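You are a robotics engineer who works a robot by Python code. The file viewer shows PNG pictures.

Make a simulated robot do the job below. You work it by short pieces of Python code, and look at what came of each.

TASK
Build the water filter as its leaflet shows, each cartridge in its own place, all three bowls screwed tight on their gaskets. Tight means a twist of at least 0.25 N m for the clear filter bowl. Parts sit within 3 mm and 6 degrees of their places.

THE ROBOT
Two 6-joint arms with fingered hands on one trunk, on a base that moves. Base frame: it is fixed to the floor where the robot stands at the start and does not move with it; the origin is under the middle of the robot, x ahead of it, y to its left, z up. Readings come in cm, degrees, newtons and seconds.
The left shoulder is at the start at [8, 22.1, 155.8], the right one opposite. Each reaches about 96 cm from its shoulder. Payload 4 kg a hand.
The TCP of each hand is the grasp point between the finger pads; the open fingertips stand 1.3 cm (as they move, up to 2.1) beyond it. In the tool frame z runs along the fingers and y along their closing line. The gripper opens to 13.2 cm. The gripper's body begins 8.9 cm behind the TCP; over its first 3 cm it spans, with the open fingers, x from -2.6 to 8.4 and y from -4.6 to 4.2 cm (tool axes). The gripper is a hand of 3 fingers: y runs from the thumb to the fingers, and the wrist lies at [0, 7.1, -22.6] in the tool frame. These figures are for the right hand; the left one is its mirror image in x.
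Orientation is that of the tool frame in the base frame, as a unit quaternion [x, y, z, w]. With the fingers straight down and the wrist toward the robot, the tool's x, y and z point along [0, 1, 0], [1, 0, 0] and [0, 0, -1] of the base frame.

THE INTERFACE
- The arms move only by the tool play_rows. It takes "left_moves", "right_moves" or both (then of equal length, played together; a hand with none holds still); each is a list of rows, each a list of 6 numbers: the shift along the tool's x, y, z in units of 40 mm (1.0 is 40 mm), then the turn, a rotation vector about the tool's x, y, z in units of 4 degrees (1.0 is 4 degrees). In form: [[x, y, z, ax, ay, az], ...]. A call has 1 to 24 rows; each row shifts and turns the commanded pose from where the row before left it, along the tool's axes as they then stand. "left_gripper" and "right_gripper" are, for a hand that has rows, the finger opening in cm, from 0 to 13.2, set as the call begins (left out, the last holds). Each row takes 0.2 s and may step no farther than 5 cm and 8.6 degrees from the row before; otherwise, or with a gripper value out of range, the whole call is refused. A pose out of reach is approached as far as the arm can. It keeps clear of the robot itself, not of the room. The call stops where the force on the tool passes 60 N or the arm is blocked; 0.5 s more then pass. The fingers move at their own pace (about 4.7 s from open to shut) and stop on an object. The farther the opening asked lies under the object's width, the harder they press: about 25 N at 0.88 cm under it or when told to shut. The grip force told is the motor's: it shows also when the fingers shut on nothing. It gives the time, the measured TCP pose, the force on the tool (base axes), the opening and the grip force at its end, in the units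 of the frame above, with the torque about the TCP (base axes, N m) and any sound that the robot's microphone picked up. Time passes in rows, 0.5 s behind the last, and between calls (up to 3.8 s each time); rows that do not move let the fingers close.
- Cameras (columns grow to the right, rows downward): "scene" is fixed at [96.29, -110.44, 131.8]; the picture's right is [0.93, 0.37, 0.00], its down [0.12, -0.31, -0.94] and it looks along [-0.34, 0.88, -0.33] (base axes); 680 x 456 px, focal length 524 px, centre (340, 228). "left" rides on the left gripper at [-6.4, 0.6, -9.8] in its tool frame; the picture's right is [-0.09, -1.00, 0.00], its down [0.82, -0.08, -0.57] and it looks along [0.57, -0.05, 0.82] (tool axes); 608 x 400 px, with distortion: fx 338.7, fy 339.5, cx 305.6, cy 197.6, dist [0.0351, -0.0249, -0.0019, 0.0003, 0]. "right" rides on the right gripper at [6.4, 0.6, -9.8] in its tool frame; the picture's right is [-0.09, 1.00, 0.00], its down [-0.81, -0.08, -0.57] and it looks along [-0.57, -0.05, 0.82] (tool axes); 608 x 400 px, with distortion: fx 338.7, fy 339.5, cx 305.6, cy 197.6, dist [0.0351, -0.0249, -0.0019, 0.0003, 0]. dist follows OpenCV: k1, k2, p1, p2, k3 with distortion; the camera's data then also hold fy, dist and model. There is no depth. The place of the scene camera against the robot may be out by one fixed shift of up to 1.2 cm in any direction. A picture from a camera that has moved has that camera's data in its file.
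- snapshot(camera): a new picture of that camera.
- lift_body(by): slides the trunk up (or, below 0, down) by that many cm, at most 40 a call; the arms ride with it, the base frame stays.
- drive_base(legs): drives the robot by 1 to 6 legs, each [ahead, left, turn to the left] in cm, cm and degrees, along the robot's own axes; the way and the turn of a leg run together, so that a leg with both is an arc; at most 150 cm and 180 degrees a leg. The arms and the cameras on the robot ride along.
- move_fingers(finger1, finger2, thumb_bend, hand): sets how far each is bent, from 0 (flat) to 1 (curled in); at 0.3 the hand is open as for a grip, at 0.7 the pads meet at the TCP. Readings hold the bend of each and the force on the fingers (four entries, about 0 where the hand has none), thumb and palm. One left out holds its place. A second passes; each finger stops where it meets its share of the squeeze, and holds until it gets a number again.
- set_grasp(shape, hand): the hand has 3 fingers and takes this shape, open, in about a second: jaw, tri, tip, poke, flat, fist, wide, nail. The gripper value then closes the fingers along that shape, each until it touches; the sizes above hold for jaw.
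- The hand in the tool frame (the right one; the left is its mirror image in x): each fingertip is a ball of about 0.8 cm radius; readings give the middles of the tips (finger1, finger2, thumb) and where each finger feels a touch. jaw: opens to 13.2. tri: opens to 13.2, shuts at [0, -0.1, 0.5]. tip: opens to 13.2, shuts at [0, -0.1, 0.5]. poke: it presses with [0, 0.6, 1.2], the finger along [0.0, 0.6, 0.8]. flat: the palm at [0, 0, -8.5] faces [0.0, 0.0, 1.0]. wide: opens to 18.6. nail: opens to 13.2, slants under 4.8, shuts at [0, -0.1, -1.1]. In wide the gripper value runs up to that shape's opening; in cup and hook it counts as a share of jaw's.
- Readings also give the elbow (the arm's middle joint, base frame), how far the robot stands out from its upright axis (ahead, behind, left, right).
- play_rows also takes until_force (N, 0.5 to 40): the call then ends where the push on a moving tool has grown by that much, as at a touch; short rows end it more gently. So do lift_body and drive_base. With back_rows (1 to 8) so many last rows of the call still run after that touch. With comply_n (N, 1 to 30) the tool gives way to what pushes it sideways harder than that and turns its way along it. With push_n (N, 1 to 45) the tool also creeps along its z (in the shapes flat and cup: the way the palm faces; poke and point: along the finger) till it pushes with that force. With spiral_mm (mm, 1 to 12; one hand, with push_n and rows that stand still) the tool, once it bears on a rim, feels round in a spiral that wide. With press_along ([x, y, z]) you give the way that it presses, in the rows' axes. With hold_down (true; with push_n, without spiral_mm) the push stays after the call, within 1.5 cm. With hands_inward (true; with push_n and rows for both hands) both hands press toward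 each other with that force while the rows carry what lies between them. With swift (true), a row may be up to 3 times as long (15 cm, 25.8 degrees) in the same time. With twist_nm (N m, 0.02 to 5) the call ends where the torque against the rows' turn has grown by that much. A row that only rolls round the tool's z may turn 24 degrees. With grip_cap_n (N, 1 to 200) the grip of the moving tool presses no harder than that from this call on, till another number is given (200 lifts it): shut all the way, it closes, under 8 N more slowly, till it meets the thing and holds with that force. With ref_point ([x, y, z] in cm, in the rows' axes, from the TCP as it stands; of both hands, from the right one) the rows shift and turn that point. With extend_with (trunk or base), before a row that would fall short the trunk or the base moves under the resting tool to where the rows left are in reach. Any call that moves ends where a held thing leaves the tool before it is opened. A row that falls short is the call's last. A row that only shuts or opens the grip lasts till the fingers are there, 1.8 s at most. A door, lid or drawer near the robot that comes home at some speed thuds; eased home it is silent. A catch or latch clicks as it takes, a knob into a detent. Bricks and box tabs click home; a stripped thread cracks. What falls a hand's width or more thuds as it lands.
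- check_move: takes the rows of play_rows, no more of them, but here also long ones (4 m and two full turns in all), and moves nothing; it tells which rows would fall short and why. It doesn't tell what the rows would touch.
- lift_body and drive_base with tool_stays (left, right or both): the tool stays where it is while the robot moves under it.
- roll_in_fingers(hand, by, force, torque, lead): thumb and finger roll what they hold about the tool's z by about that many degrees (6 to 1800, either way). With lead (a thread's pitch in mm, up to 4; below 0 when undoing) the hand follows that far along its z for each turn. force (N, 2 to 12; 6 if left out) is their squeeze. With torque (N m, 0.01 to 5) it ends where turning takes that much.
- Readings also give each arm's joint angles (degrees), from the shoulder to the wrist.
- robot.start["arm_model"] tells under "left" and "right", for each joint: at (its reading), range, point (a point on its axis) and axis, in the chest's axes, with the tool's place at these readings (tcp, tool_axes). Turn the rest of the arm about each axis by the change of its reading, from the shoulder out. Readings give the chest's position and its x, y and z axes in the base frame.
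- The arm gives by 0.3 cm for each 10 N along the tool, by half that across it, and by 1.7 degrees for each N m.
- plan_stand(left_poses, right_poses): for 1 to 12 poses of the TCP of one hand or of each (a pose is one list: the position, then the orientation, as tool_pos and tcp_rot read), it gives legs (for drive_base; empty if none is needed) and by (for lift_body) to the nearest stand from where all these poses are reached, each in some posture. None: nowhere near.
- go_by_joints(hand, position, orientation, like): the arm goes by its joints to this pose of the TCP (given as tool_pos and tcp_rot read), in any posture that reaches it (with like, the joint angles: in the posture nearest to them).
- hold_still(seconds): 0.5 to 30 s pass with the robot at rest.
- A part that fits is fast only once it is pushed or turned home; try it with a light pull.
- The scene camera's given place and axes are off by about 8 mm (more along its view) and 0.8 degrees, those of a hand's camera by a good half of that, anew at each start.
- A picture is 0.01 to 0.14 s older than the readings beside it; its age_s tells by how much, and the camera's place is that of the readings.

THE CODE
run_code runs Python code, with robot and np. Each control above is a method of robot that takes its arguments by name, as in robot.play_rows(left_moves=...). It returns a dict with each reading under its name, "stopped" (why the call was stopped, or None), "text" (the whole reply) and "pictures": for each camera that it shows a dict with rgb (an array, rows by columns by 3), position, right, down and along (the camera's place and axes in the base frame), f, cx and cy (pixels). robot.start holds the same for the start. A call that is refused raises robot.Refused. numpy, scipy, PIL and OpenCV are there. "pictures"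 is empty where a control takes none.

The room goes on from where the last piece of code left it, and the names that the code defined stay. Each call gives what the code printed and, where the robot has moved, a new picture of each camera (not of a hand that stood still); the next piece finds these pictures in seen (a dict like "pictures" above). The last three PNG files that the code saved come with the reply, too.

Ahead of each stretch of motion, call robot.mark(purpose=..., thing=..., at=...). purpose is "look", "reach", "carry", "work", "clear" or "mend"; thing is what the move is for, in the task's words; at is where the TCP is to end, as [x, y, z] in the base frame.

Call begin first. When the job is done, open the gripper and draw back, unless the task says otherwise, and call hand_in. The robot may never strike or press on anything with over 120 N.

Request:
begin()

```text
The code runs in /workdir/runs/start0.
t: 0.0
left_tool_pos: [59.93, 22.0, 94.27]
left_tcp_rot: [0.707, 0.707, 0.0, -0.001]
left_ft_force: [0.1, -0.6, 0.3]
left_torque: [0.02, 0.03, -0.02]
left_opening: 13.22
left_grip_force: 0.0
left_shape: jaw
left_bend: [0.3, 0.3, 0.3]
left_finger forces: [0.1, 0.0, 0.1, 0.1, 0.0, 0.1]
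left_fingertips: [[-1.19, 7.34, 0.5], [1.26, 7.46, 0.54], [0.04, -7.53, 0.42]]
left_joint angles: [0.0, 39.1, 0.0, 36.6, 0.0, -115.6, 0.0]
left_elbow: [34.74, 22.14, 128.87]
right_tool_pos: [30.34, -58.32, 94.15]
right_tcp_rot: [0.707, 0.707, -0.001, 0.0]
right_ft_force: [0.7, 0.9, 0.6]
right_torque: [0.01, 0.0, 0.02]
right_opening: 13.2
right_grip_force: 0.1
right_shape: jaw
right_bend: [0.3, 0.3, 0.3]
right_finger forces: [0.1, 0.0, 0.0, 0.0, 0.1, 0.1]
right_fingertips: [[1.13, 7.37, 0.5], [-1.22, 7.38, 0.48], [-0.01, -7.41, 0.45]]
right_joint angles: [51.3, 13.0, 0.0, 77.8, -33.3, -114.4, -58.9]
right_elbow: [15.64, -31.51, 120.4]
trunk travel left (down, up): [-81.1, 2.9]
robot x, y, heading: [0.49, -0.41, -0.2]
stands out: [72.6, 29.0, 29.1, 63.9]
chest position: [0.35, -0.14, 155.81]
chest axes: [[1.0, 0.0, -0.0026], [0.0, 1.0, 0.0008], [0.0026, -0.0008, 1.0]]
at 0 s; pictures: scene, right, left
```

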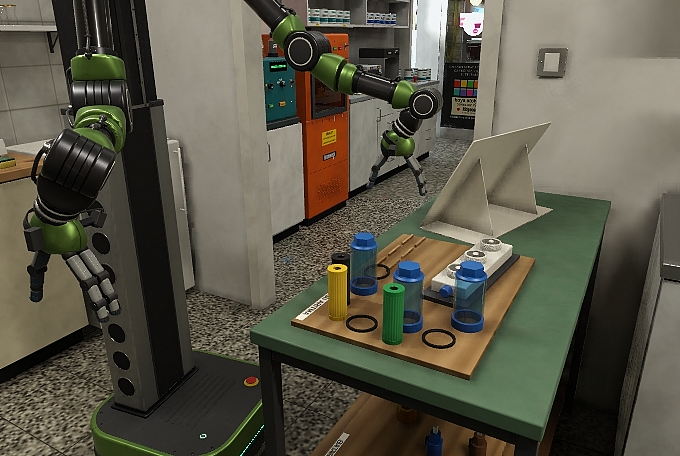

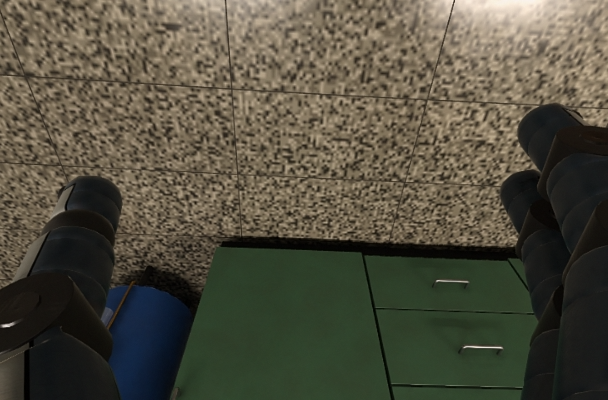

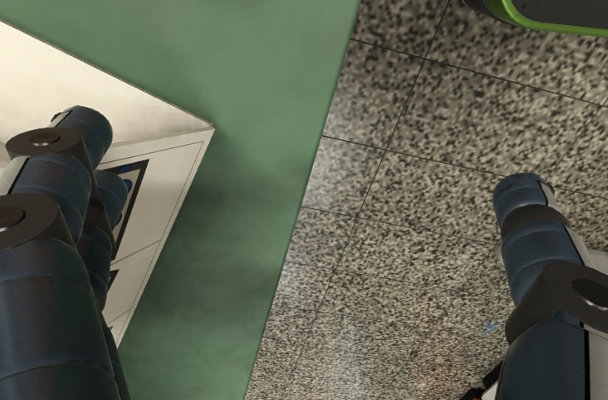

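```python
from PIL import Image
import os
print(robot.start.keys())
for k,v in robot.start['pictures'].items():
    print(k,{a:b for a,b in v.items() if a!='rgb'})
print(robot.start['arm_model'])
s=robot.start['pictures']['scene']['rgb']
im=Image.fromarray(s)
im.crop((280,200,560,400)).resize((1400,1000),Image.LANCZOS).save('a.png')
im.crop((400,100,620,280)).resize((1100,900),Image.LANCZOS).save('b.png')
print(os.listdir('.'))
```

```text
dict_keys(['stopped', 'text', 't', 'left_tool_pos', 'left_tcp_rot', 'left_ft_force', 'left_torque', 'left_opening', 'left_grip_force', 'left_shape', 'left_bend', 'left_finger forces', 'left_fingertips', 'left_joint angles', 'left_elbow', 'right_tool_pos', 'right_tcp_rot', 'right_ft_force', 'right_torque', 'right_opening', 'right_grip_force', 'right_shape', 'right_bend', 'right_finger forces', 'right_fingertips', 'right_joint angles', 'right_elbow', 'trunk travel left (down, up)', 'robot x, y, heading', 'stands out', 'chest position', 'chest axes', 'pictures', 'arm_model'])
scene {'position': array([  96.29, -110.44,  131.8 ]), 'right': array([0.9307, 0.3657, 0.    ]), 'down': array([ 0.1215, -0.3093, -0.9432]), 'along': array([-0.3449,  0.8778, -0.3323]), 'f': 523.9, 'cx': 340.0, 'cy': 228.0, 'age_s': 0.096}
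right {'position': array([ 30.91, -52.09, 104.04]), 'right': array([ 0.9958, -0.0914, -0.0021]), 'down': array([-0.0736, -0.8149,  0.5749]), 'along': array([-0.0542, -0.5724, -0.8182]), 'f': 338.7, 'cx': 305.6, 'cy': 197.6, 'fy': 339.5, 'dist': array([ 0.0351, -0.0249, -0.0019,  0.0003,  0.    ]), 'model': 'radial', 'age_s': 0.029}
left {'position': array([ 60.73,  15.7 , 104.21]), 'right': array([-0.9958, -0.0919,  0.0017]), 'down': array([-0.0742,  0.8141,  0.5759]), 'along': array([-0.0543,  0.5734, -0.8175]), 'f': 338.7, 'cx': 305.6, 'cy': 197.6, 'fy': 339.5, 'dist': array([ 0.0351, -0.0249, -0.0019,  0.0003,  0.    ]), 'model': 'radial', 'age_s': 0.018}
{'left': {'at': [0.0, 39.06, 0.0, 36.64, -0.01, -115.62, 0.0], 'range': [[-107.0, 107.0], [-66.0, 124.0], [0.0, 0.0], [2.0, 147.0], [-164.0, 164.0], [-115.0, 115.0], [-172.0, 172.0]], 'point': [[7.56, 22.22, 10.38], [7.59, 22.21, 0.02], [14.7, 22.21, -8.7], [34.24, 22.19, -26.64], [43.92, 22.19, -33.0], [66.47, 22.18, -38.68], [62.0, 22.18, -44.06]], 'axis': [[-0.0026, 0.0008, 1.0], [0.0, -1.0, 0.0008], [0.0, 0.0, 0.0], [0.0, -1.0, 0.0008], [-0.9697, 0.0002, 0.2444], [0.0, -1.0, 0.0007], [0.6397, 0.0005, 0.7687]], 'slides': [False, False, False, False, False, False, False], 'tcp': [59.49, 22.16, -61.27], 'tool_axes': [[0.0001, 1.0, -0.0008], [1.0, -0.0001, 0.0041], [0.0041, -0.0008, -1.0]]}, 'right': {'at': [51.28, 13.03, 0.0, 77.82, -33.33, -114.36, -58.92], 'range': [[-107.0, 107.0], [-66.0, 124.0], [0.0, 0.0], [2.0, 147.0], [-164.0, 164.0], [-115.0, 115.0], [-172.0, 172.0]], 'point': [[7.56, -21.94, 10.41], [7.59, -21.95, 0.05], [9.21, -23.94, -10.9], [15.28, -31.46, -35.6], [22.17, -40.05, -39.21], [36.72, -58.19, -38.81], [32.24, -58.19, -44.19]], 'axis': [[0.0026, -0.0008, -1.0], [-0.7802, -0.6255, -0.0015], [0.0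, 0.0, 0.0], [-0.7802, -0.6255, -0.0015], [0.6254, -0.7801, 0.017], [-0.6584, -0.5158, 0.5481], [-0.6395, -0.0007, -0.7688]], 'slides': [False, False, False, False, False, False, False], 'tcp': [29.74, -58.21, -61.4], 'tool_axes': [[0.0, 1.0, -0.0009], [1.0, 0.0, 0.0043], [0.0043, -0.0009, -1.0]]}}
['now.json', '.link', '.new', 'a.png', '.mark', '.shown', 'printed.txt', 'pics', 'b.png']
at 0 s; pictures: a.png, b.png
```

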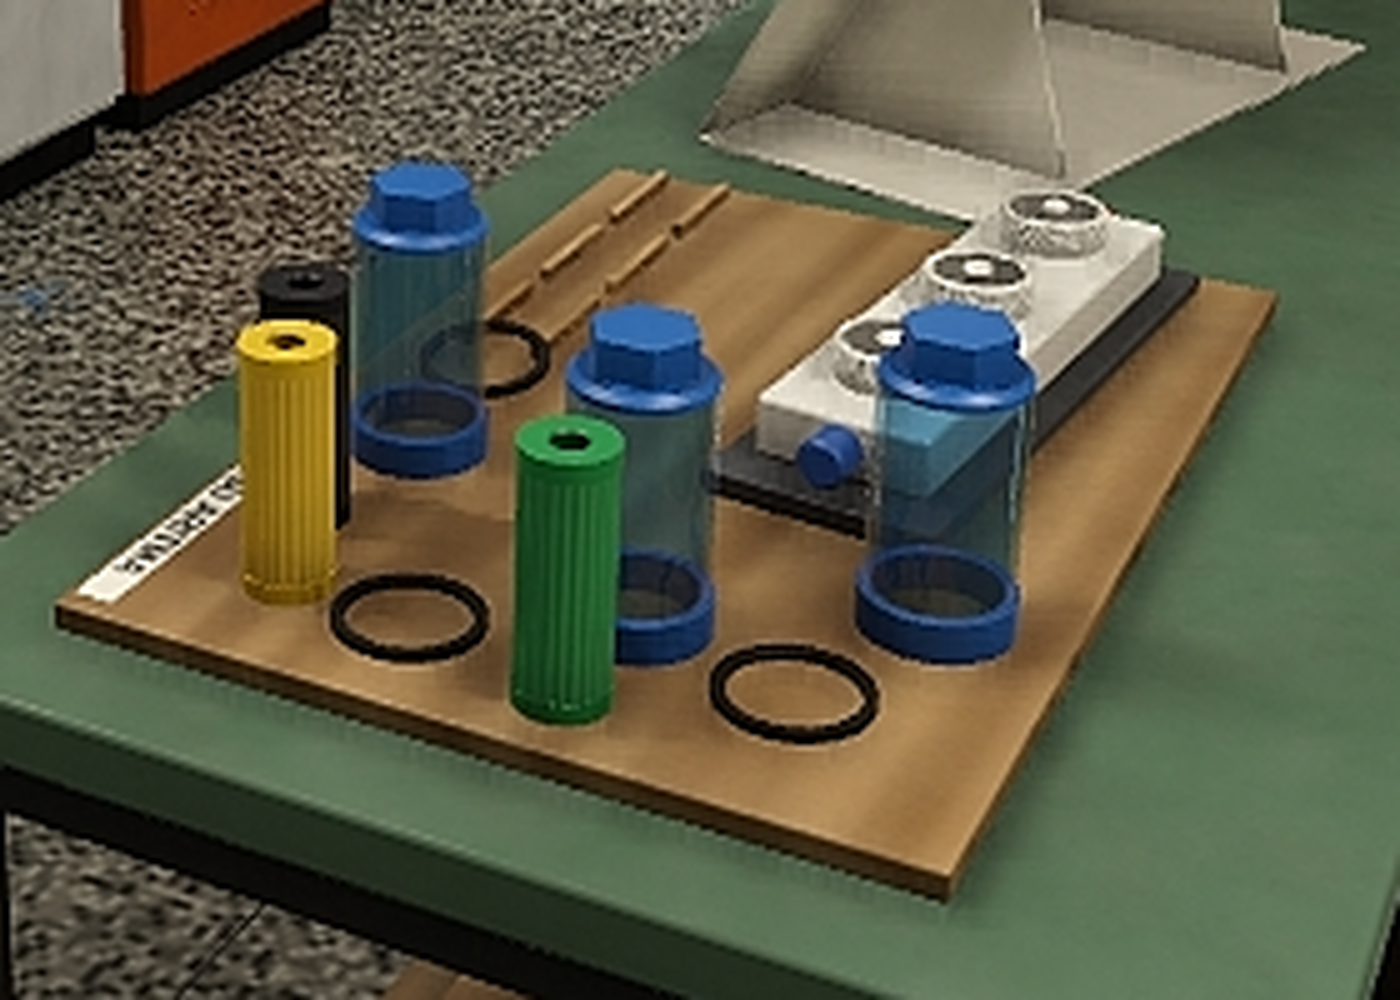

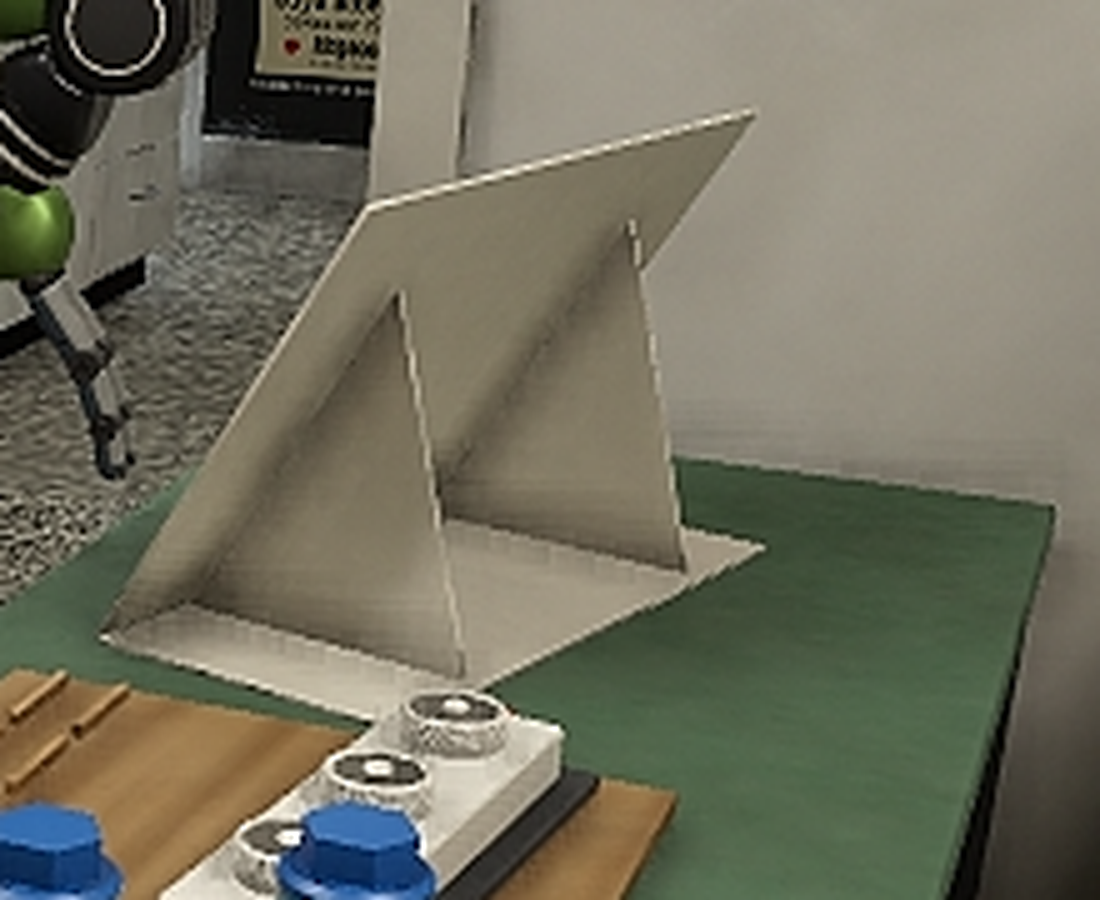

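```python
import cv2
from scipy.spatial.transform import Rotation as R
np.set_printoptions(precision=2,suppress=True,linewidth=150)
def ray(p,u,v):
    if 'dist' in p:
        K=np.array([[p['f'],0,p['cx']],[0,p['fy'],p['cy']],[0,0,1]])
        x,y=cv2.undistortPoints(np.array([[[u,v]]],float),K,np.array(p['dist'],float))[0,0]
    else:
        x=(u-p['cx'])/p['f']; y=(v-p['cy'])/p['f']
    d=np.array(p['right'])*x+np.array(p['down'])*y+np.array(p['along'])
    return np.array(p['position'],float),d/np.linalg.norm(d)
def onz(p,u,v,z):
    o,d=ray(p,u,v); return o+d*(z-o[2])/d[2]
def tri(obs):
    A=np.zeros((3,3));b=np.zeros(3);rs=[]
    for p,u,v in obs:
        o,d=ray(p,u,v);M=np.eye(3)-np.outer(d,d);A+=M;b+=M@o;rs.append((o,M))
    X=np.linalg.solve(A,b)
    return X,[float(np.linalg.norm(M@(X-o))) for o,M in rs]
def proj(p,X):
    X=np.atleast_2d(np.array(X,float))-np.array(p['position'])
    c=np.stack([X@np.array(p['right']),X@np.array(p['down']),X@np.array(p['along'])],1)
    x=c[:,0]/c[:,2];y=c[:,1]/c[:,2]
    if 'dist' in p:
        k1,k2,p1,p2,k3=p['dist'];r2=x*x+y*y;k=1+k1*r2+k2*r2*r2+k3*r2**3
        xd=x*k+2*p1*x*y+p2*(r2+2*x*x);yd=y*k+p1*(r2+2*y*y)+2*p2*x*y
        return np.stack([xd*p['f']+p['cx'],yd*p['fy']+p['cy']],1)
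    return np.stack([x*p['f']+p['cx'],y*p['f']+p['cy']],1)
P0=robot.start['pictures'];S0=P0['scene'];L0=P0['left']
print(tri([(S0,420.4,227.4),(L0,213,127)]))
for z in (70,72,74,76):
    print(z,'table edge L',onz(L0,360,0,z),onz(L0,245,399,z),'scene',onz(S0,250,331,z),onz(S0,425,203,z),onz(S0,543,428,z),onz(S0,611,201,z))
```

```text
(array([66.39, 25.51, 83.36]), [0.5074820331329041, 0.5074820331329367])
70 table edge L [55.68 18.41 70.  ] [66.38 92.22 70.  ] scene [ 38.89 -20.42  70.  ] [53.33 94.32 70.  ] [101.83 -29.98  70.  ] [124.67 125.46  70.  ]
72 table edge L [55.97 18.25 72.  ] [66.05 87.74 72.  ] scene [ 40.75 -23.33  72.  ] [54.72 87.7  72.  ] [101.65 -32.58  72.  ] [123.75 117.83  72.  ]
74 table edge L [56.27 18.09 74.  ] [65.72 83.27 74.  ] scene [ 42.6  -26.24  74.  ] [56.11 81.07 74.  ] [101.47 -35.19  74.  ] [122.83 110.19  74.  ]
76 table edge L [56.56 17.93 76.  ] [65.39 78.8  76.  ] scene [ 44.46 -29.16  76.  ] [57.5  74.44 76.  ] [101.3  -37.79  76.  ] [121.91 102.56  76.  ]
at 0 s; pictures: none, as the robot has not moved
```

```python
zt=83.0
print('table',onz(L0,360,0,zt),onz(L0,245,399,zt),onz(S0,250,331,zt),onz(S0,543,428,zt),onz(S0,611,201,zt))
def A(u,v): return (280+u/5-0.5,200+v/5-0.5)
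def B(u,v): return (400+u/5-0.5,100+v/5-0.5)
print('stand base',onz(S0,*B(102,637),zt),onz(S0,*B(765,547),zt),onz(S0,*B(400,722),zt))
zb=84.2
print('board',[onz(S0,*A(*q),zb) for q in [(57,603),(948,878),(1278,290),(620,170)]])
for n,q in dict(yellow=(288,588),black=(305,518),green=(562,703),bowlA=(420,445),bowlB=(642,625),bowlC=(937,622),g1=(409,617),g2=(794,693),g3=(485,358)).items():
    print(n,onz(S0,*A(*q),zb))
def height(p,u,v,xy):
    o,d=ray(p,u,v); t=((np.array(xy[:2])-o[:2])@d[:2])/(d[:2]@d[:2]); return o+d*t
print(height(S0,*A(288,340),onz(S0,*A(288,588),zb)))
print(height(S0,*A(570,440),onz(S0,*A(562,703),zb)))
print(height(S0,*A(960,328),onz(S0,*A(937,622),zb)))
for z in (89,90,91,92):
  print(z,[onz(S0,*A(*q),z) for q in [(1057,207),(980,268),(888,340)]])
for z in (100,104,108): print(z,onz(S0,*B(368,207),z),onz(S0,*B(755,112),z))
```

```text
table [57.6  17.38 83.  ] [64.23 63.14 83.  ] [ 50.96 -39.35  83.  ] [100.67 -46.91  83.  ] [118.7   75.84  83.  ]
stand base [66.27 27.58 83.  ] [100.9   59.49  83.  ] [83.66 20.14 83.  ]
board [array([ 57.04, -35.03,  84.2 ]), array([ 89.8 , -40.21,  84.2 ]), array([97.34, 12.64, 84.2 ]), array([64.18, 17.38, 84.2 ])]
yellow [ 64.47 -30.91  84.2 ]
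black [ 63.04 -25.54  84.2 ]
green [ 76.09 -34.88  84.2 ]
bowlA [ 65.1  -17.82  84.2 ]
bowlB [ 77.3  -28.77  84.2 ]
bowlC [ 87.13 -24.68  84.2 ]
g1 [ 69.32 -31.29  84.2 ]
g2 [ 83.3  -31.36  84.2 ]
g3 [64.93 -8.5  84.2 ]
[ 64.49 -30.91  94.16]
[ 76.03 -34.9   94.08]
[ 87.   -24.69  95.69]
89 [array([87.4,  7. , 89. ]), array([85.14, -1.87, 89.  ]), array([ 82.74, -11.11,  89.  ])]
90 [array([87.61,  4.25, 90.  ]), array([85.4 , -4.41, 90.  ]), array([ 83.06, -13.43,  90.  ])]
91 [array([87.82,  1.51, 91.  ]), array([85.66, -6.94, 91.  ]), array([ 83.37, -15.75,  91.  ])]
92 [array([88.02, -1.23, 92.  ]), array([85.92, -9.48, 92.  ]), array([ 83.69, -18.07,  92.  ])]
100 [ 72.98  74.78 100.  ] [ 97.29 134.31 100.  ]
104 [ 75.91  51.48 104.  ] [ 97.16 103.52 104.  ]
108 [ 78.84  28.18 108.  ] [ 97.04  72.73 108.  ]
at 0 s; pictures: none, as the robot has not moved
```

```python
from scipy.optimize import least_squares
AM=robot.start['arm_model']
ST=dict(robot.start)
def fk(hand,q,chest=None,full=False):
    m=AM[hand];Rm=np.eye(3);t=np.zeros(3);pts=[]
    for i in range(7):
        p=np.array(m['point'][i]);a=np.array(m['axis'][i])
        pts.append(Rm@p+t)
        if np.linalg.norm(a)<.5: continue
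        Ri=R.from_rotvec(a/np.linalg.norm(a)*np.radians(q[i]-m['at'][i])).as_matrix()
        t=t+Rm@(p-Ri@p);Rm=Rm@Ri
    pos=Rm@np.array(m['tcp'])+t;Rt=Rm@np.array(m['tool_axes']).T
    if chest is None: chest=(np.array(ST['chest position']),np.array(ST['chest axes']).T)
    c,C=chest
    if full: return c+C@pos,C@Rt,[c+C@p for p in pts]
    return c+C@pos,C@Rt
IDX=[0,1,3,4,5,6]
def ik(hand,pos,Rt,q0,chest=None):
    rg=np.array(AM[hand]['range'])[IDX]
    def mk(x):
        q=np.zeros(7);q[IDX]=x;return q
    def f(x):
        p,r=fk(hand,mk(x),chest)
        return np.r_[p-pos,20*R.from_matrix(r@Rt.T).as_rotvec()]
    x0=np.clip(np.array(q0,float)[IDX],rg[:,0]+.01,rg[:,1]-.01)
    s=least_squares(f,x0,bounds=(rg[:,0],rg[:,1]),max_nfev=60)
    return mk(s.x),float(np.linalg.norm(s.fun))
for h in ('left','right'): print(fk(h,ST[h+'_joint angles']))
def down(yaw):
    # tool z down; yaw=0 is the start orientation (tool y along +x base)
    return R.from_euler('z',yaw,degrees=True).as_matrix()@np.array([[0,1,0],[1,0,0],[0,0,-1.]]).T
CAM={'left':(np.array([-6.4,.6,-9.8]),np.array([[-.09,-1,0],[.82,-.08,-.57],[.57,-.05,.82]]).T),
     'right':(np.array([6.4,.6,-9.8]),np.array([[-.09,1,0],[-.81,-.08,-.57],[-.57,-.05,.82]]).T)}
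for h in CAM:
    p=P0[h];Rt=R.from_quat(ST[h+'_tcp_rot']).as_matrix()
    M=Rt.T@np.array([p['right'],p['down'],p['along']]).T
    CAM[h]=(Rt.T@(p['position']-np.array(ST[h+'_tool_pos'])),R.from_matrix(M).as_matrix())
    print(CAM[h])
def campose(hand,cpos,target,roll=0):
    a=np.array(target,float)-cpos;a/=np.linalg.norm(a)
    r=np.cross(a,[0,0,1]);r/=np.linalg.norm(r);d=np.cross(a,r)
    C=np.array([r,d,a]).T@R.from_euler('z',roll,degrees=True).as_matrix()
    Rt=C@CAM[hand][1].T
    return np.array(cpos)-Rt@CAM[hand][0],Rt
ctr=np.array([81,43,96.]);nrm=np.array([-.8,.34,.5])
R0=R.from_quat(ST['left_tcp_rot']).as_matrix()
for roll in (0,-30,-60,-90,30,60,90,180):
  p,Rt=campose('left',ctr+31*nrm,ctr-[0,0,2],roll)
  q,e=ik('left',p,Rt,ST['left_joint angles'])
  print(roll,p,q,round(e,2),np.degrees(R.from_matrix(Rt@R0.T).magnitude()).round(),Rt[:,2])
```

```text
(array([59.71, 22.06, 94.42]), array([[ 0.,  1.,  0.],
       [ 1., -0., -0.],
       [-0.,  0., -1.]]))
(array([ 29.89, -58.26,  94.25]), array([[ 0.,  1.,  0.],
       [ 1., -0.,  0.],
       [ 0.,  0., -1.]]))
(array([-6.29,  0.79, -9.95]), array([[-0.09,  0.81,  0.57],
       [-1.  , -0.07, -0.05],
       [-0.  , -0.57,  0.82]]))
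(array([ 6.22,  0.56, -9.9 ]), array([[-0.09, -0.82, -0.57],
       [ 1.  , -0.07, -0.05],
       [ 0.  , -0.57,  0.82]]))
0 [ 65.48  49.38 105.53] [ 46.89  43.26   0.    12.11  76.61 -98.47 -40.19] 3.15 107.0 [ 0.92 -0.39  0.04]
-30 [ 65.61  49.64 105.56] [ 45.45  38.89   0.    12.12  98.64 -95.54 -22.  ] 0.63 127.0 [ 0.99 -0.11 -0.03]
-60 [ 65.66  49.92 105.45] [ 41.24  17.49   0.    51.49 115.37 -71.92  12.74] 0.0 149.0 [ 0.97  0.13 -0.21]
-90 [ 65.6   50.13 105.25] [ 34.94   8.61   0.    71.34 119.49 -39.83  37.29] 0.0 173.0 [ 0.86  0.26 -0.45]
30 [ 65.3   49.19 105.39] [ 46.27  48.24   0.    12.11  55.05 -96.61 -60.01] 4.33 90.0 [ 0.77 -0.64 -0.03]
60 [ 65.12  49.14 105.16] [ 43.81  52.96   0.    12.11  36.01 -90.31 -79.34] 3.94 80.0 [ 0.58 -0.79 -0.2 ]
90 [ 64.98  49.22 104.91] [ 40.21  56.59   0.    12.11  20.65 -80.92 -96.69] 2.08 78.0 [ 0.41 -0.8  -0.45]
180 [ 65.1   49.97 104.63] [  28.42   22.94    0.     77.65   -9.29  -54.96 -136.5 ] 0.0 120.0 [ 0.34 -0.15 -0.93]
at 0 s; pictures: none, as the robot has not moved
```

```python
c0=np.array([66.39,25.51,83.36])
e=onz(L0,118,347,83.36)-onz(L0,213,127,83.36);e/=np.linalg.norm(e);print(e)
bk=np.array([e[1],-e[0],0])
o,d=ray(S0,*B(368,207)); c0s=onz(S0,*B(102,637),83.36); t=((c0s-o)@e)/(d@e); top=o+d*t;print(top,np.linalg.norm(top-c0s))
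far=onz(S0,*B(755,112),top[2]);print(far,np.linalg.norm(far-top))
o,d=ray(L0,0,22); t=((c0-o)@e)/(d@e); v=o+d*t-c0; print(v/np.linalg.norm(v))
up=(top-c0s);W=np.linalg.norm(far-top)
LC=np.array([c0,c0+e*W,c0+e*W+up,c0+up]);print(LC)
ctr=LC.mean(0);nrm=np.cross(up,e);nrm/=np.linalg.norm(nrm);print(ctr,nrm)
def vcam(hand,p,Rt):
    C=Rt@CAM[hand][1]
    d=dict(P0[hand]);d.pop('rgb');d.update(position=p+Rt@CAM[hand][0],right=C[:,0],down=C[:,1],along=C[:,2]);return d
for off in ([0,0,0],[0,0,8],[3,0,12],[0,-8,8],[-3,-10,4]):
 for roll in (0,15,30,90):
  cp=ctr+31*nrm+off
  p,Rt=campose('left',cp,ctr-[0,0,2],roll)
  q,e_=ik('left',p,Rt,ST['left_joint angles'])
  print(off,roll,p,q,round(e_,2),proj(vcam('left',p,Rt),LC).round().ravel())
```

```text
[0.41 0.91 0.  ]
[ 79.79  20.65 109.29] 29.73706299299581
[ 97.    62.79 109.29] 45.51177929320679
[ 0.91 -0.4  -0.08]
[[ 66.39  25.51  83.36]
 [ 84.86  67.1   83.36]
 [ 98.16  61.2  109.29]
 [ 79.69  19.6  109.29]]
[82.28 43.35 96.33] [-0.8   0.35  0.49]
[0, 0, 0] 0 [ 66.84  49.99 105.63] [ 46.25  44.03   0.    12.11  76.89 -97.22 -39.22] 4.07 [551. 339.  61. 339.  47.   8. 565.   8.]
[0, 0, 0] 15 [ 66.75  49.88 105.57] [ 46.23  46.44   0.    12.11  65.9  -96.94 -49.15] 4.86 [580. 271. 106. 398.   7.  82. 508. -53.]
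[0, 0, 0] 30 [ 66.66  49.81 105.49] [ 45.7   48.9    0.    12.11  55.26 -95.42 -59.26] 5.28 [590. 197. 164. 443. -12. 164. 436. -97.]
[0, 0, 0] 90 [ 66.34  49.84 105.01] [ 39.84  57.06   0.    12.11  20.7  -79.49 -96.46] 3.03 [448. -50. 447. 443. 118. 456. 117. -63.]
[0, 0, 8] 0 [ 65.7   50.49 111.86] [  47.45   45.87    0.     21.15   72.21 -105.89  -26.23] 0.0 [505. 311. 107. 311.  62.  26. 550.  26.]
[0, 0, 8] 15 [ 65.6   50.39 111.81] [  46.96   52.58    0.     12.11   60.45 -105.48  -40.9 ] 1.02 [528. 256. 143. 359.  26.  95. 497. -31.]
[0, 0, 8] 30 [ 65.5   50.32 111.74] [  46.02   55.03    0.     12.11   49.86 -105.    -51.25] 1.85 [535. 196. 190. 395.  10. 171. 432. -73.]
[0, 0, 8] 90 [ 65.11  50.39 111.32] [ 38.73  63.24   0.    12.11  12.78 -92.13 -90.95] 1.32 [420.  -3. 419. 397. 136. 440. 135. -47.]
[3, 0, 12] 0 [ 67.58  50.56 114.79] [  45.64   46.5     0.     30.36   69.01 -108.85  -13.91] 0.0 [491. 292. 119. 310.  45.  35. 547.  24.]
[3, 0, 12] 15 [ 67.47  50.46 114.75] [  44.97   57.37    0.     12.11   56.18 -107.99  -33.68] 0.83 [510. 241. 155. 354.  12. 109. 494. -33.]
[3, 0, 12] 30 [ 67.35  50.4  114.68] [  43.85   59.58    0.     12.11   45.67 -108.19  -44.55] 1.93 [514. 186. 201. 388.  -0. 188. 428. -74.]
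[3, 0, 12] 90 [ 66.92  50.51 114.32] [ 35.99  67.     0.    12.11   6.99 -96.59 -87.48] 2.44 [400.  11. 418. 384. 145. 457. 133. -45.]
[0, -8, 8] 0 [ 66.15  45.09 111.5 ] [ 41.32  18.38   0.    69.11  78.83 -88.42   0.4 ] 0.0 [505. 375. 116. 260. 109.  -6. 634.  50.]
[0, -8, 8] 15 [ 66.08  44.97 111.45] [ 42.13  23.79   0.    63.57  70.8  -97.1  -10.28] 0.0 [545. 317. 139. 307.  64.  52. 585. -31.]
[0, -8, 8] 30 [ 66.    44.87 111.38] [  42.04   29.1     0.     58.48   61.35 -103.36  -21.67] 0.0 [568. 251. 173. 347.  35. 120. 516. -95.]
[0, -8, 8] 90 [ 65.59  44.82 110.98] [  35.3    42.31    0.     51.82   18.29 -108.74  -66.23] 0.0 [ 484.   -4.  368.  387.  104.  393.  159. -132.]
[-3, -10, 4] 0 [ 64.25  43.79 108.77] [ 40.93  12.93   0.    66.85  86.15 -82.13 -12.2 ] 0.0 [520. 407. 116. 258. 139.   5. 640.  45.]
[-3, -10, 4] 15 [ 64.2   43.66 108.72] [ 42.34  17.36   0.    63.61  76.44 -89.88 -20.52] 0.0 [567. 344. 138. 305.  95.  55. 589. -37.]
[-3, -10, 4] 30 [ 64.13  43.55 108.64] [ 42.75  21.53   0.    61.3   66.24 -95.59 -29.31] 0.0 [ 596.  271.  172.  345.   66.  115.  519. -103.]
[-3, -10, 4] 90 [ 63.79  43.47 108.19] [  36.87   31.03    0.     64.58   23.69 -103.15  -64.34] 0.0 [ 516.  -18.  366.  387.  115.  363.  154. -138.]
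at 0 s; pictures: none, as the robot has not moved
```

```python
from scipy.spatial.transform import Slerp
from scipy.ndimage import gaussian_filter1d
def upd(r):
    ST.update({k:v for k,v in r.items() if k!='pictures'});return r
def pose(h): return np.array(ST[h+'_tool_pos'],float),R.from_quat(ST[h+'_tcp_rot']).as_matrix()
def torows(p,Rt,poses):
    rows=[]
    for p2,R2 in poses:
        rows.append([float(x) for x in np.r_[Rt.T@(p2-p)/4,np.degrees(R.from_matrix(Rt.T@R2).as_rotvec())/4]]);p,Rt=p2,R2
    return rows
def path(p0,R0,wps,step=3.5,ang=7.0,rnd=2.5,n=None):
    # rounded polyline through waypoints [(pos,R)], eased at both ends
    Ps=[np.array(p0,float)]+[np.array(w[0],float) for w in wps];Rs=R.from_matrix([R0]+[w[1] for w in wps])
    c=[max(np.linalg.norm(Ps[i+1]-Ps[i])/step,np.degrees((Rs[i].inv()*Rs[i+1]).magnitude())/ang,1e-3) for i in range(len(wps))]
    s=np.r_[0,np.cumsum(c)];sl=Slerp(s,Rs);Ps=np.array(Ps)
    def lin(u): return np.array([np.interp(u,s,Ps[:,k]) for k in range(3)])
    def at(u):
        for i in range(1,len(s)-1):
            w=min(rnd/step,c[i-1]/2,c[i]/2)
            if abs(u-s[i])<w:
                t=(u-s[i]+w)/(2*w);return (1-t)**2*lin(s[i]-w)+2*t*(1-t)*Ps[i]+t*t*lin(s[i]+w)
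        return lin(u)
    if n is None: n=int(np.ceil(s[-1]+1.6))
    w=np.ones(n)
    if n>=4: w[0]=w[-1]=.45;w[1]=w[-2]=.8
    elif n==3: w[0]=w[-1]=.6
    us=np.minimum(np.cumsum(w)/w.sum()*s[-1],s[-1])
    return [(at(u),sl(u).as_matrix()) for u in us]
def show(r,h):
    print('t',r['t'],'stopped:',r['stopped'],'| pos',r[h+'_tool_pos'],'rot',r[h+'_tcp_rot'],'F',r[h+'_ft_force'],'T',r[h+'_torque'],'open',r[h+'_opening'],'grip',r[h+'_grip_force'],'q',r[h+'_joint angles'])
def simik(h,poses,q=None,chest=None,pr=True):
    q=np.array(ST[h+'_joint angles'] if q is None else q,float);out=[]
    for p,Rt in poses:
        q,e=ik(h,p,Rt,q,chest);out.append((q,e))
        if pr: print(p,q.round(),round(e,2))
    return out
pL,RL=campose('left',ctr+31*nrm+[-1,-3,6],ctr-[0,0,2.5],0)
ps=path(*pose('left'),[(pL,RL)])
simik('left',ps)
rows=torows(*pose('left'),ps)
print(robot.check_move(left_moves=rows)['text'])
print(proj(vcam('left',pL,RL),LC))
```

```text
[60.09 22.77 94.73] [   2.   39.    0.   37.    2. -115.   -1.] 0.24
[60.36 24.13 95.55] [   5.   37.    0.   42.    5. -115.   -2.] 0.78
[60.71 25.83 96.57] [   9.   34.    0.   48.    9. -115.   -3.] 1.16
[61.06 27.54 97.59] [  12.   31.    0.   55.   14. -115.   -4.] 1.22
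[61.4  29.24 98.62] [  16.   29.    0.   59.   19. -115.   -4.] 1.03
[61.75 30.94 99.64] [  20.   28.    0.   62.   24. -115.   -5.] 0.69
[ 62.09  32.65 100.66] [  24.   27.    0.   64.   29. -115.   -5.] 0.25
[ 62.44  34.35 101.68] [  27.   27.    0.   64.   34. -114.   -6.] 0.0
[ 62.79  36.06 102.71] [  30.   27.    0.   63.   39. -113.   -7.] 0.0
[ 63.13  37.76 103.73] [  33.   27.    0.   62.   44. -111.   -8.] 0.0
[ 63.48  39.46 104.75] [  36.   27.    0.   61.   50. -110.   -9.] 0.0
[ 63.83  41.17 105.77] [  39.   28.    0.   58.   55. -108.  -10.] 0.0
[ 64.17  42.87 106.8 ] [  41.   28.    0.   55.   60. -106.  -11.] 0.0
[ 64.52  44.58 107.82] [  43.   29.    0.   52.   66. -104.  -13.] 0.0
[ 64.87  46.28 108.84] [  45.   30.    0.   48.   71. -103.  -15.] 0.0
[ 65.14  47.64 109.66] [  46.   31.    0.   45.   76. -101.  -17.] 0.0
[ 65.3   48.41 110.12] [  46.   32.    0.   43.   78. -101.  -18.] 0.0
left hand would fall short: row 1, 2, 3, 4, 5, 6 (row 1: joint 5 at its end (1 is at the shoulder); short by 0.6 cm and 2.0 degrees; another posture of the arm reaches the last pose; with extend_with the robot looks for a place from which the rows are in reach)
left fingertips at the last pose, as now bent (base frame): [[68.0, 55.2, 112.0], [67.8, 55.5, 109.6], [63.3, 41.3, 109.4]]
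[[516.35 336.98]
 [101.84 292.05]
 [ 79.69   8.15]
 [582.8   23.74]]
at 0 s; pictures: scene
```

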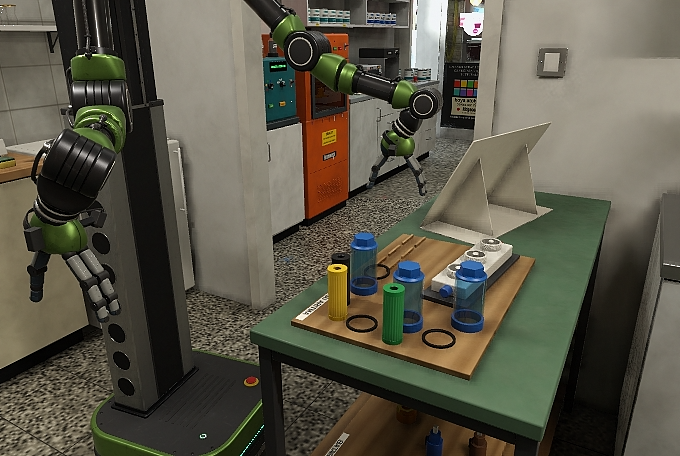

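```python
def jpath(h,p1,R1,q1,n):
    q0=np.array(ST[h+'_joint angles'],float);p0,R0=pose(h)
    f0=fk(h,q0);f1=fk(h,q1)
    w=np.ones(n);w[0]=w[-1]=.45;w[1]=w[-2]=.8;us=np.cumsum(w)/w.sum()
    e0=R.from_matrix(R0@f0[1].T).as_rotvec();e1=R.from_matrix(R1@f1[1].T).as_rotvec()
    out=[]
    for u in us:
        p,Rt=fk(h,q0+(np.array(q1)-q0)*u)
        out.append((p+(1-u)*(p0-f0[0])+u*(p1-f1[0]),(R.from_rotvec((1-u)*e0+u*e1)*R.from_matrix(Rt)).as_matrix()))
    return out
qL,_=ik('left',pL,RL,[46,32,0,43,78,-101,-18])
ps=jpath('left',pL,RL,qL,18)
rows=torows(*pose('left'),ps)
clear=min(((p+Rt@np.array(t))-ctr)@nrm for p,Rt in ps for t in ([2.8,8.2,1.3],[-2.8,8.2,1.3],[0,-8.4,1.3]))
print('clear',clear,np.linalg.norm(np.array(rows)[:,:3],axis=1).max()*4,np.linalg.norm(np.array(rows)[:,3:],axis=1).max()*4)
print(robot.check_move(left_moves=rows)['text'])
if clear>1.5:
    robot.mark(purpose='look',thing='leaflet',at=[float(x) for x in pL])
    r=upd(robot.play_rows(left_moves=rows));show(r,'left')
    LF=robot.snapshot(camera='left')['pictures']['left']
    Image.fromarray(LF['rgb']).resize((1824,1200),Image.LANCZOS).save('a.png')
```

```text
clear 1.1125139864672824 3.3672800379117604 6.66069185808823
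every row is in reach
left fingertips at the last pose, as now bent (base frame): [[68.0, 55.2, 112.0], [67.8, 55.5, 109.6], [63.3, 41.3, 109.5]]
at 0 s; pictures: scene
```

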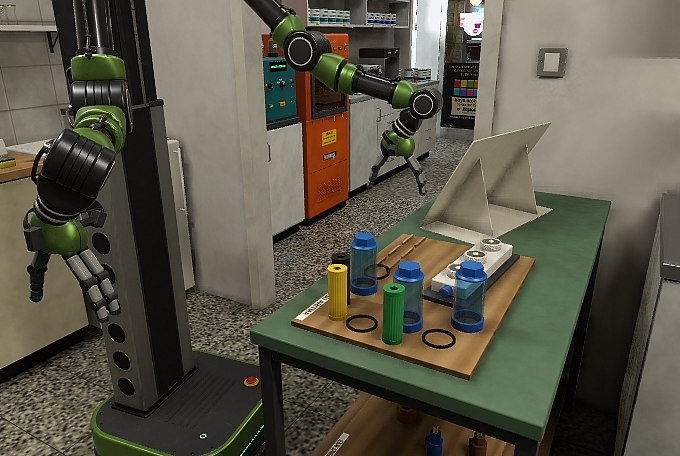

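```python
cl=[min(((p+Rt@np.array(t))-ctr)@nrm for t in ([2.8,8.2,1.3],[-2.8,8.2,1.3],[0,-8.4,1.3])) for p,Rt in [pose('left')]+ps];print(np.array(cl))
if np.all(np.diff(cl)>-0.01):
    robot.mark(purpose='look',thing='leaflet',at=[float(x) for x in pL])
    r=upd(robot.play_rows(left_moves=rows));show(r,'left')
    LF=robot.snapshot(camera='left')['pictures']['left']
    Image.fromarray(LF['rgb']).resize((1824,1200),Image.LANCZOS).save('a.png')
```

```text
[ 1.08  1.11  1.2   1.35  1.59  1.92  2.39  3.    3.8   4.79  6.01  7.48  9.14 10.78 12.7  14.91 17.41 18.83 19.72]
t 5.1 stopped: None | pos [65.35, 48.58, 110.36] rot [0.146, 0.73, -0.068, 0.664] F [-0.2, 1.1, 0.0] T [0.0, -0.01, 0.0] open 13.22 grip 0.0 q [46.4, 31.3, 0.0, 44.2, 78.5, -101.2, -16.9]
at 5 s; pictures: scene, left, a.png
```

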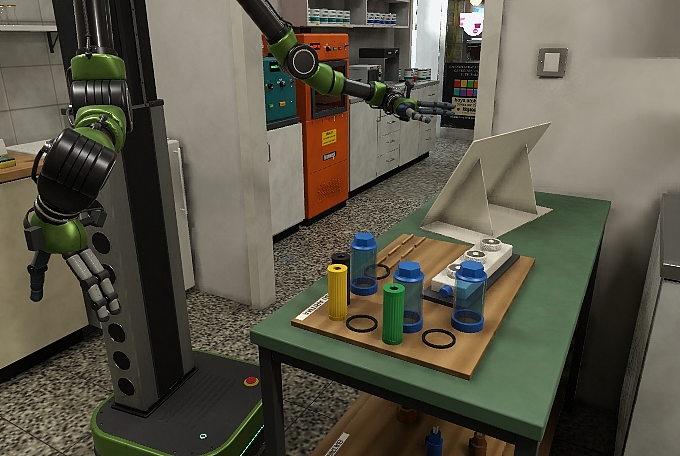

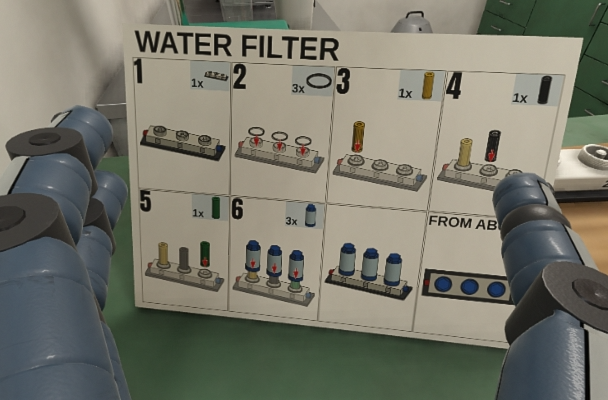

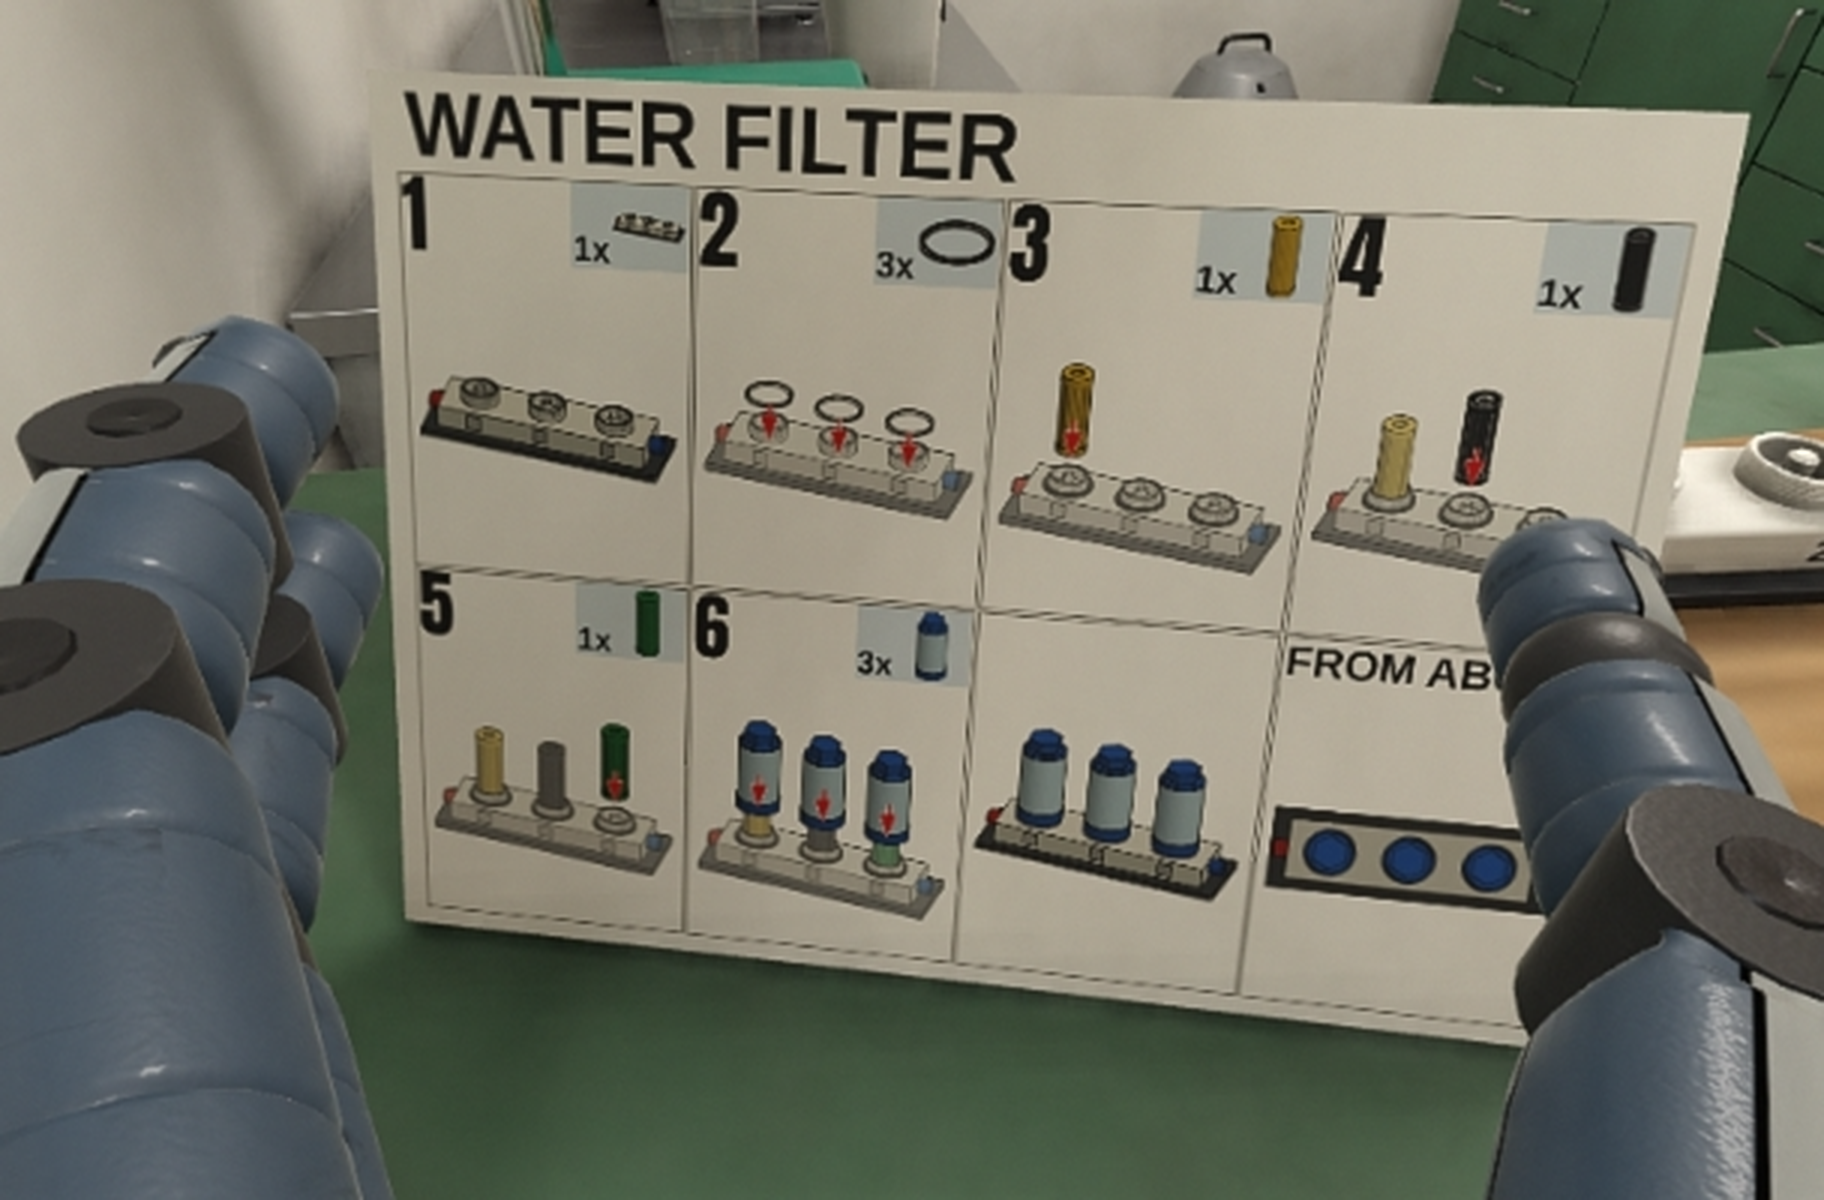

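```python
def snap(cam,n=4):
    ims=[robot.snapshot(camera=cam)['pictures'][cam] for _ in range(n)]
    p=dict(ims[-1]);p['rgb']=np.mean([i['rgb'].astype(float) for i in ims],0).round().astype(np.uint8);return p
def crop(p,box,k,name=None,gam=1.0):
    a=p['rgb'] if isinstance(p,dict) else p
    if gam!=1: a=(255*(a/255.)**gam).astype(np.uint8)
    im=Image.fromarray(a).crop(box).resize(((box[2]-box[0])*k,(box[3]-box[1])*k),Image.BICUBIC)
    if name: im.save(name)
    return im
LF=snap('left');S1=snap('scene',6)
crop(LF,(130,100,440,310),5,'a.png')
crop(S1,(410,225,530,315),12,'b.png')
crop(LF,(540,120,608,230),9,'c.png')
print(robot.snapshot(camera='left')['text'][:200])
```

```text
taken
at 5 s; pictures: a.png, b.png, c.png
```

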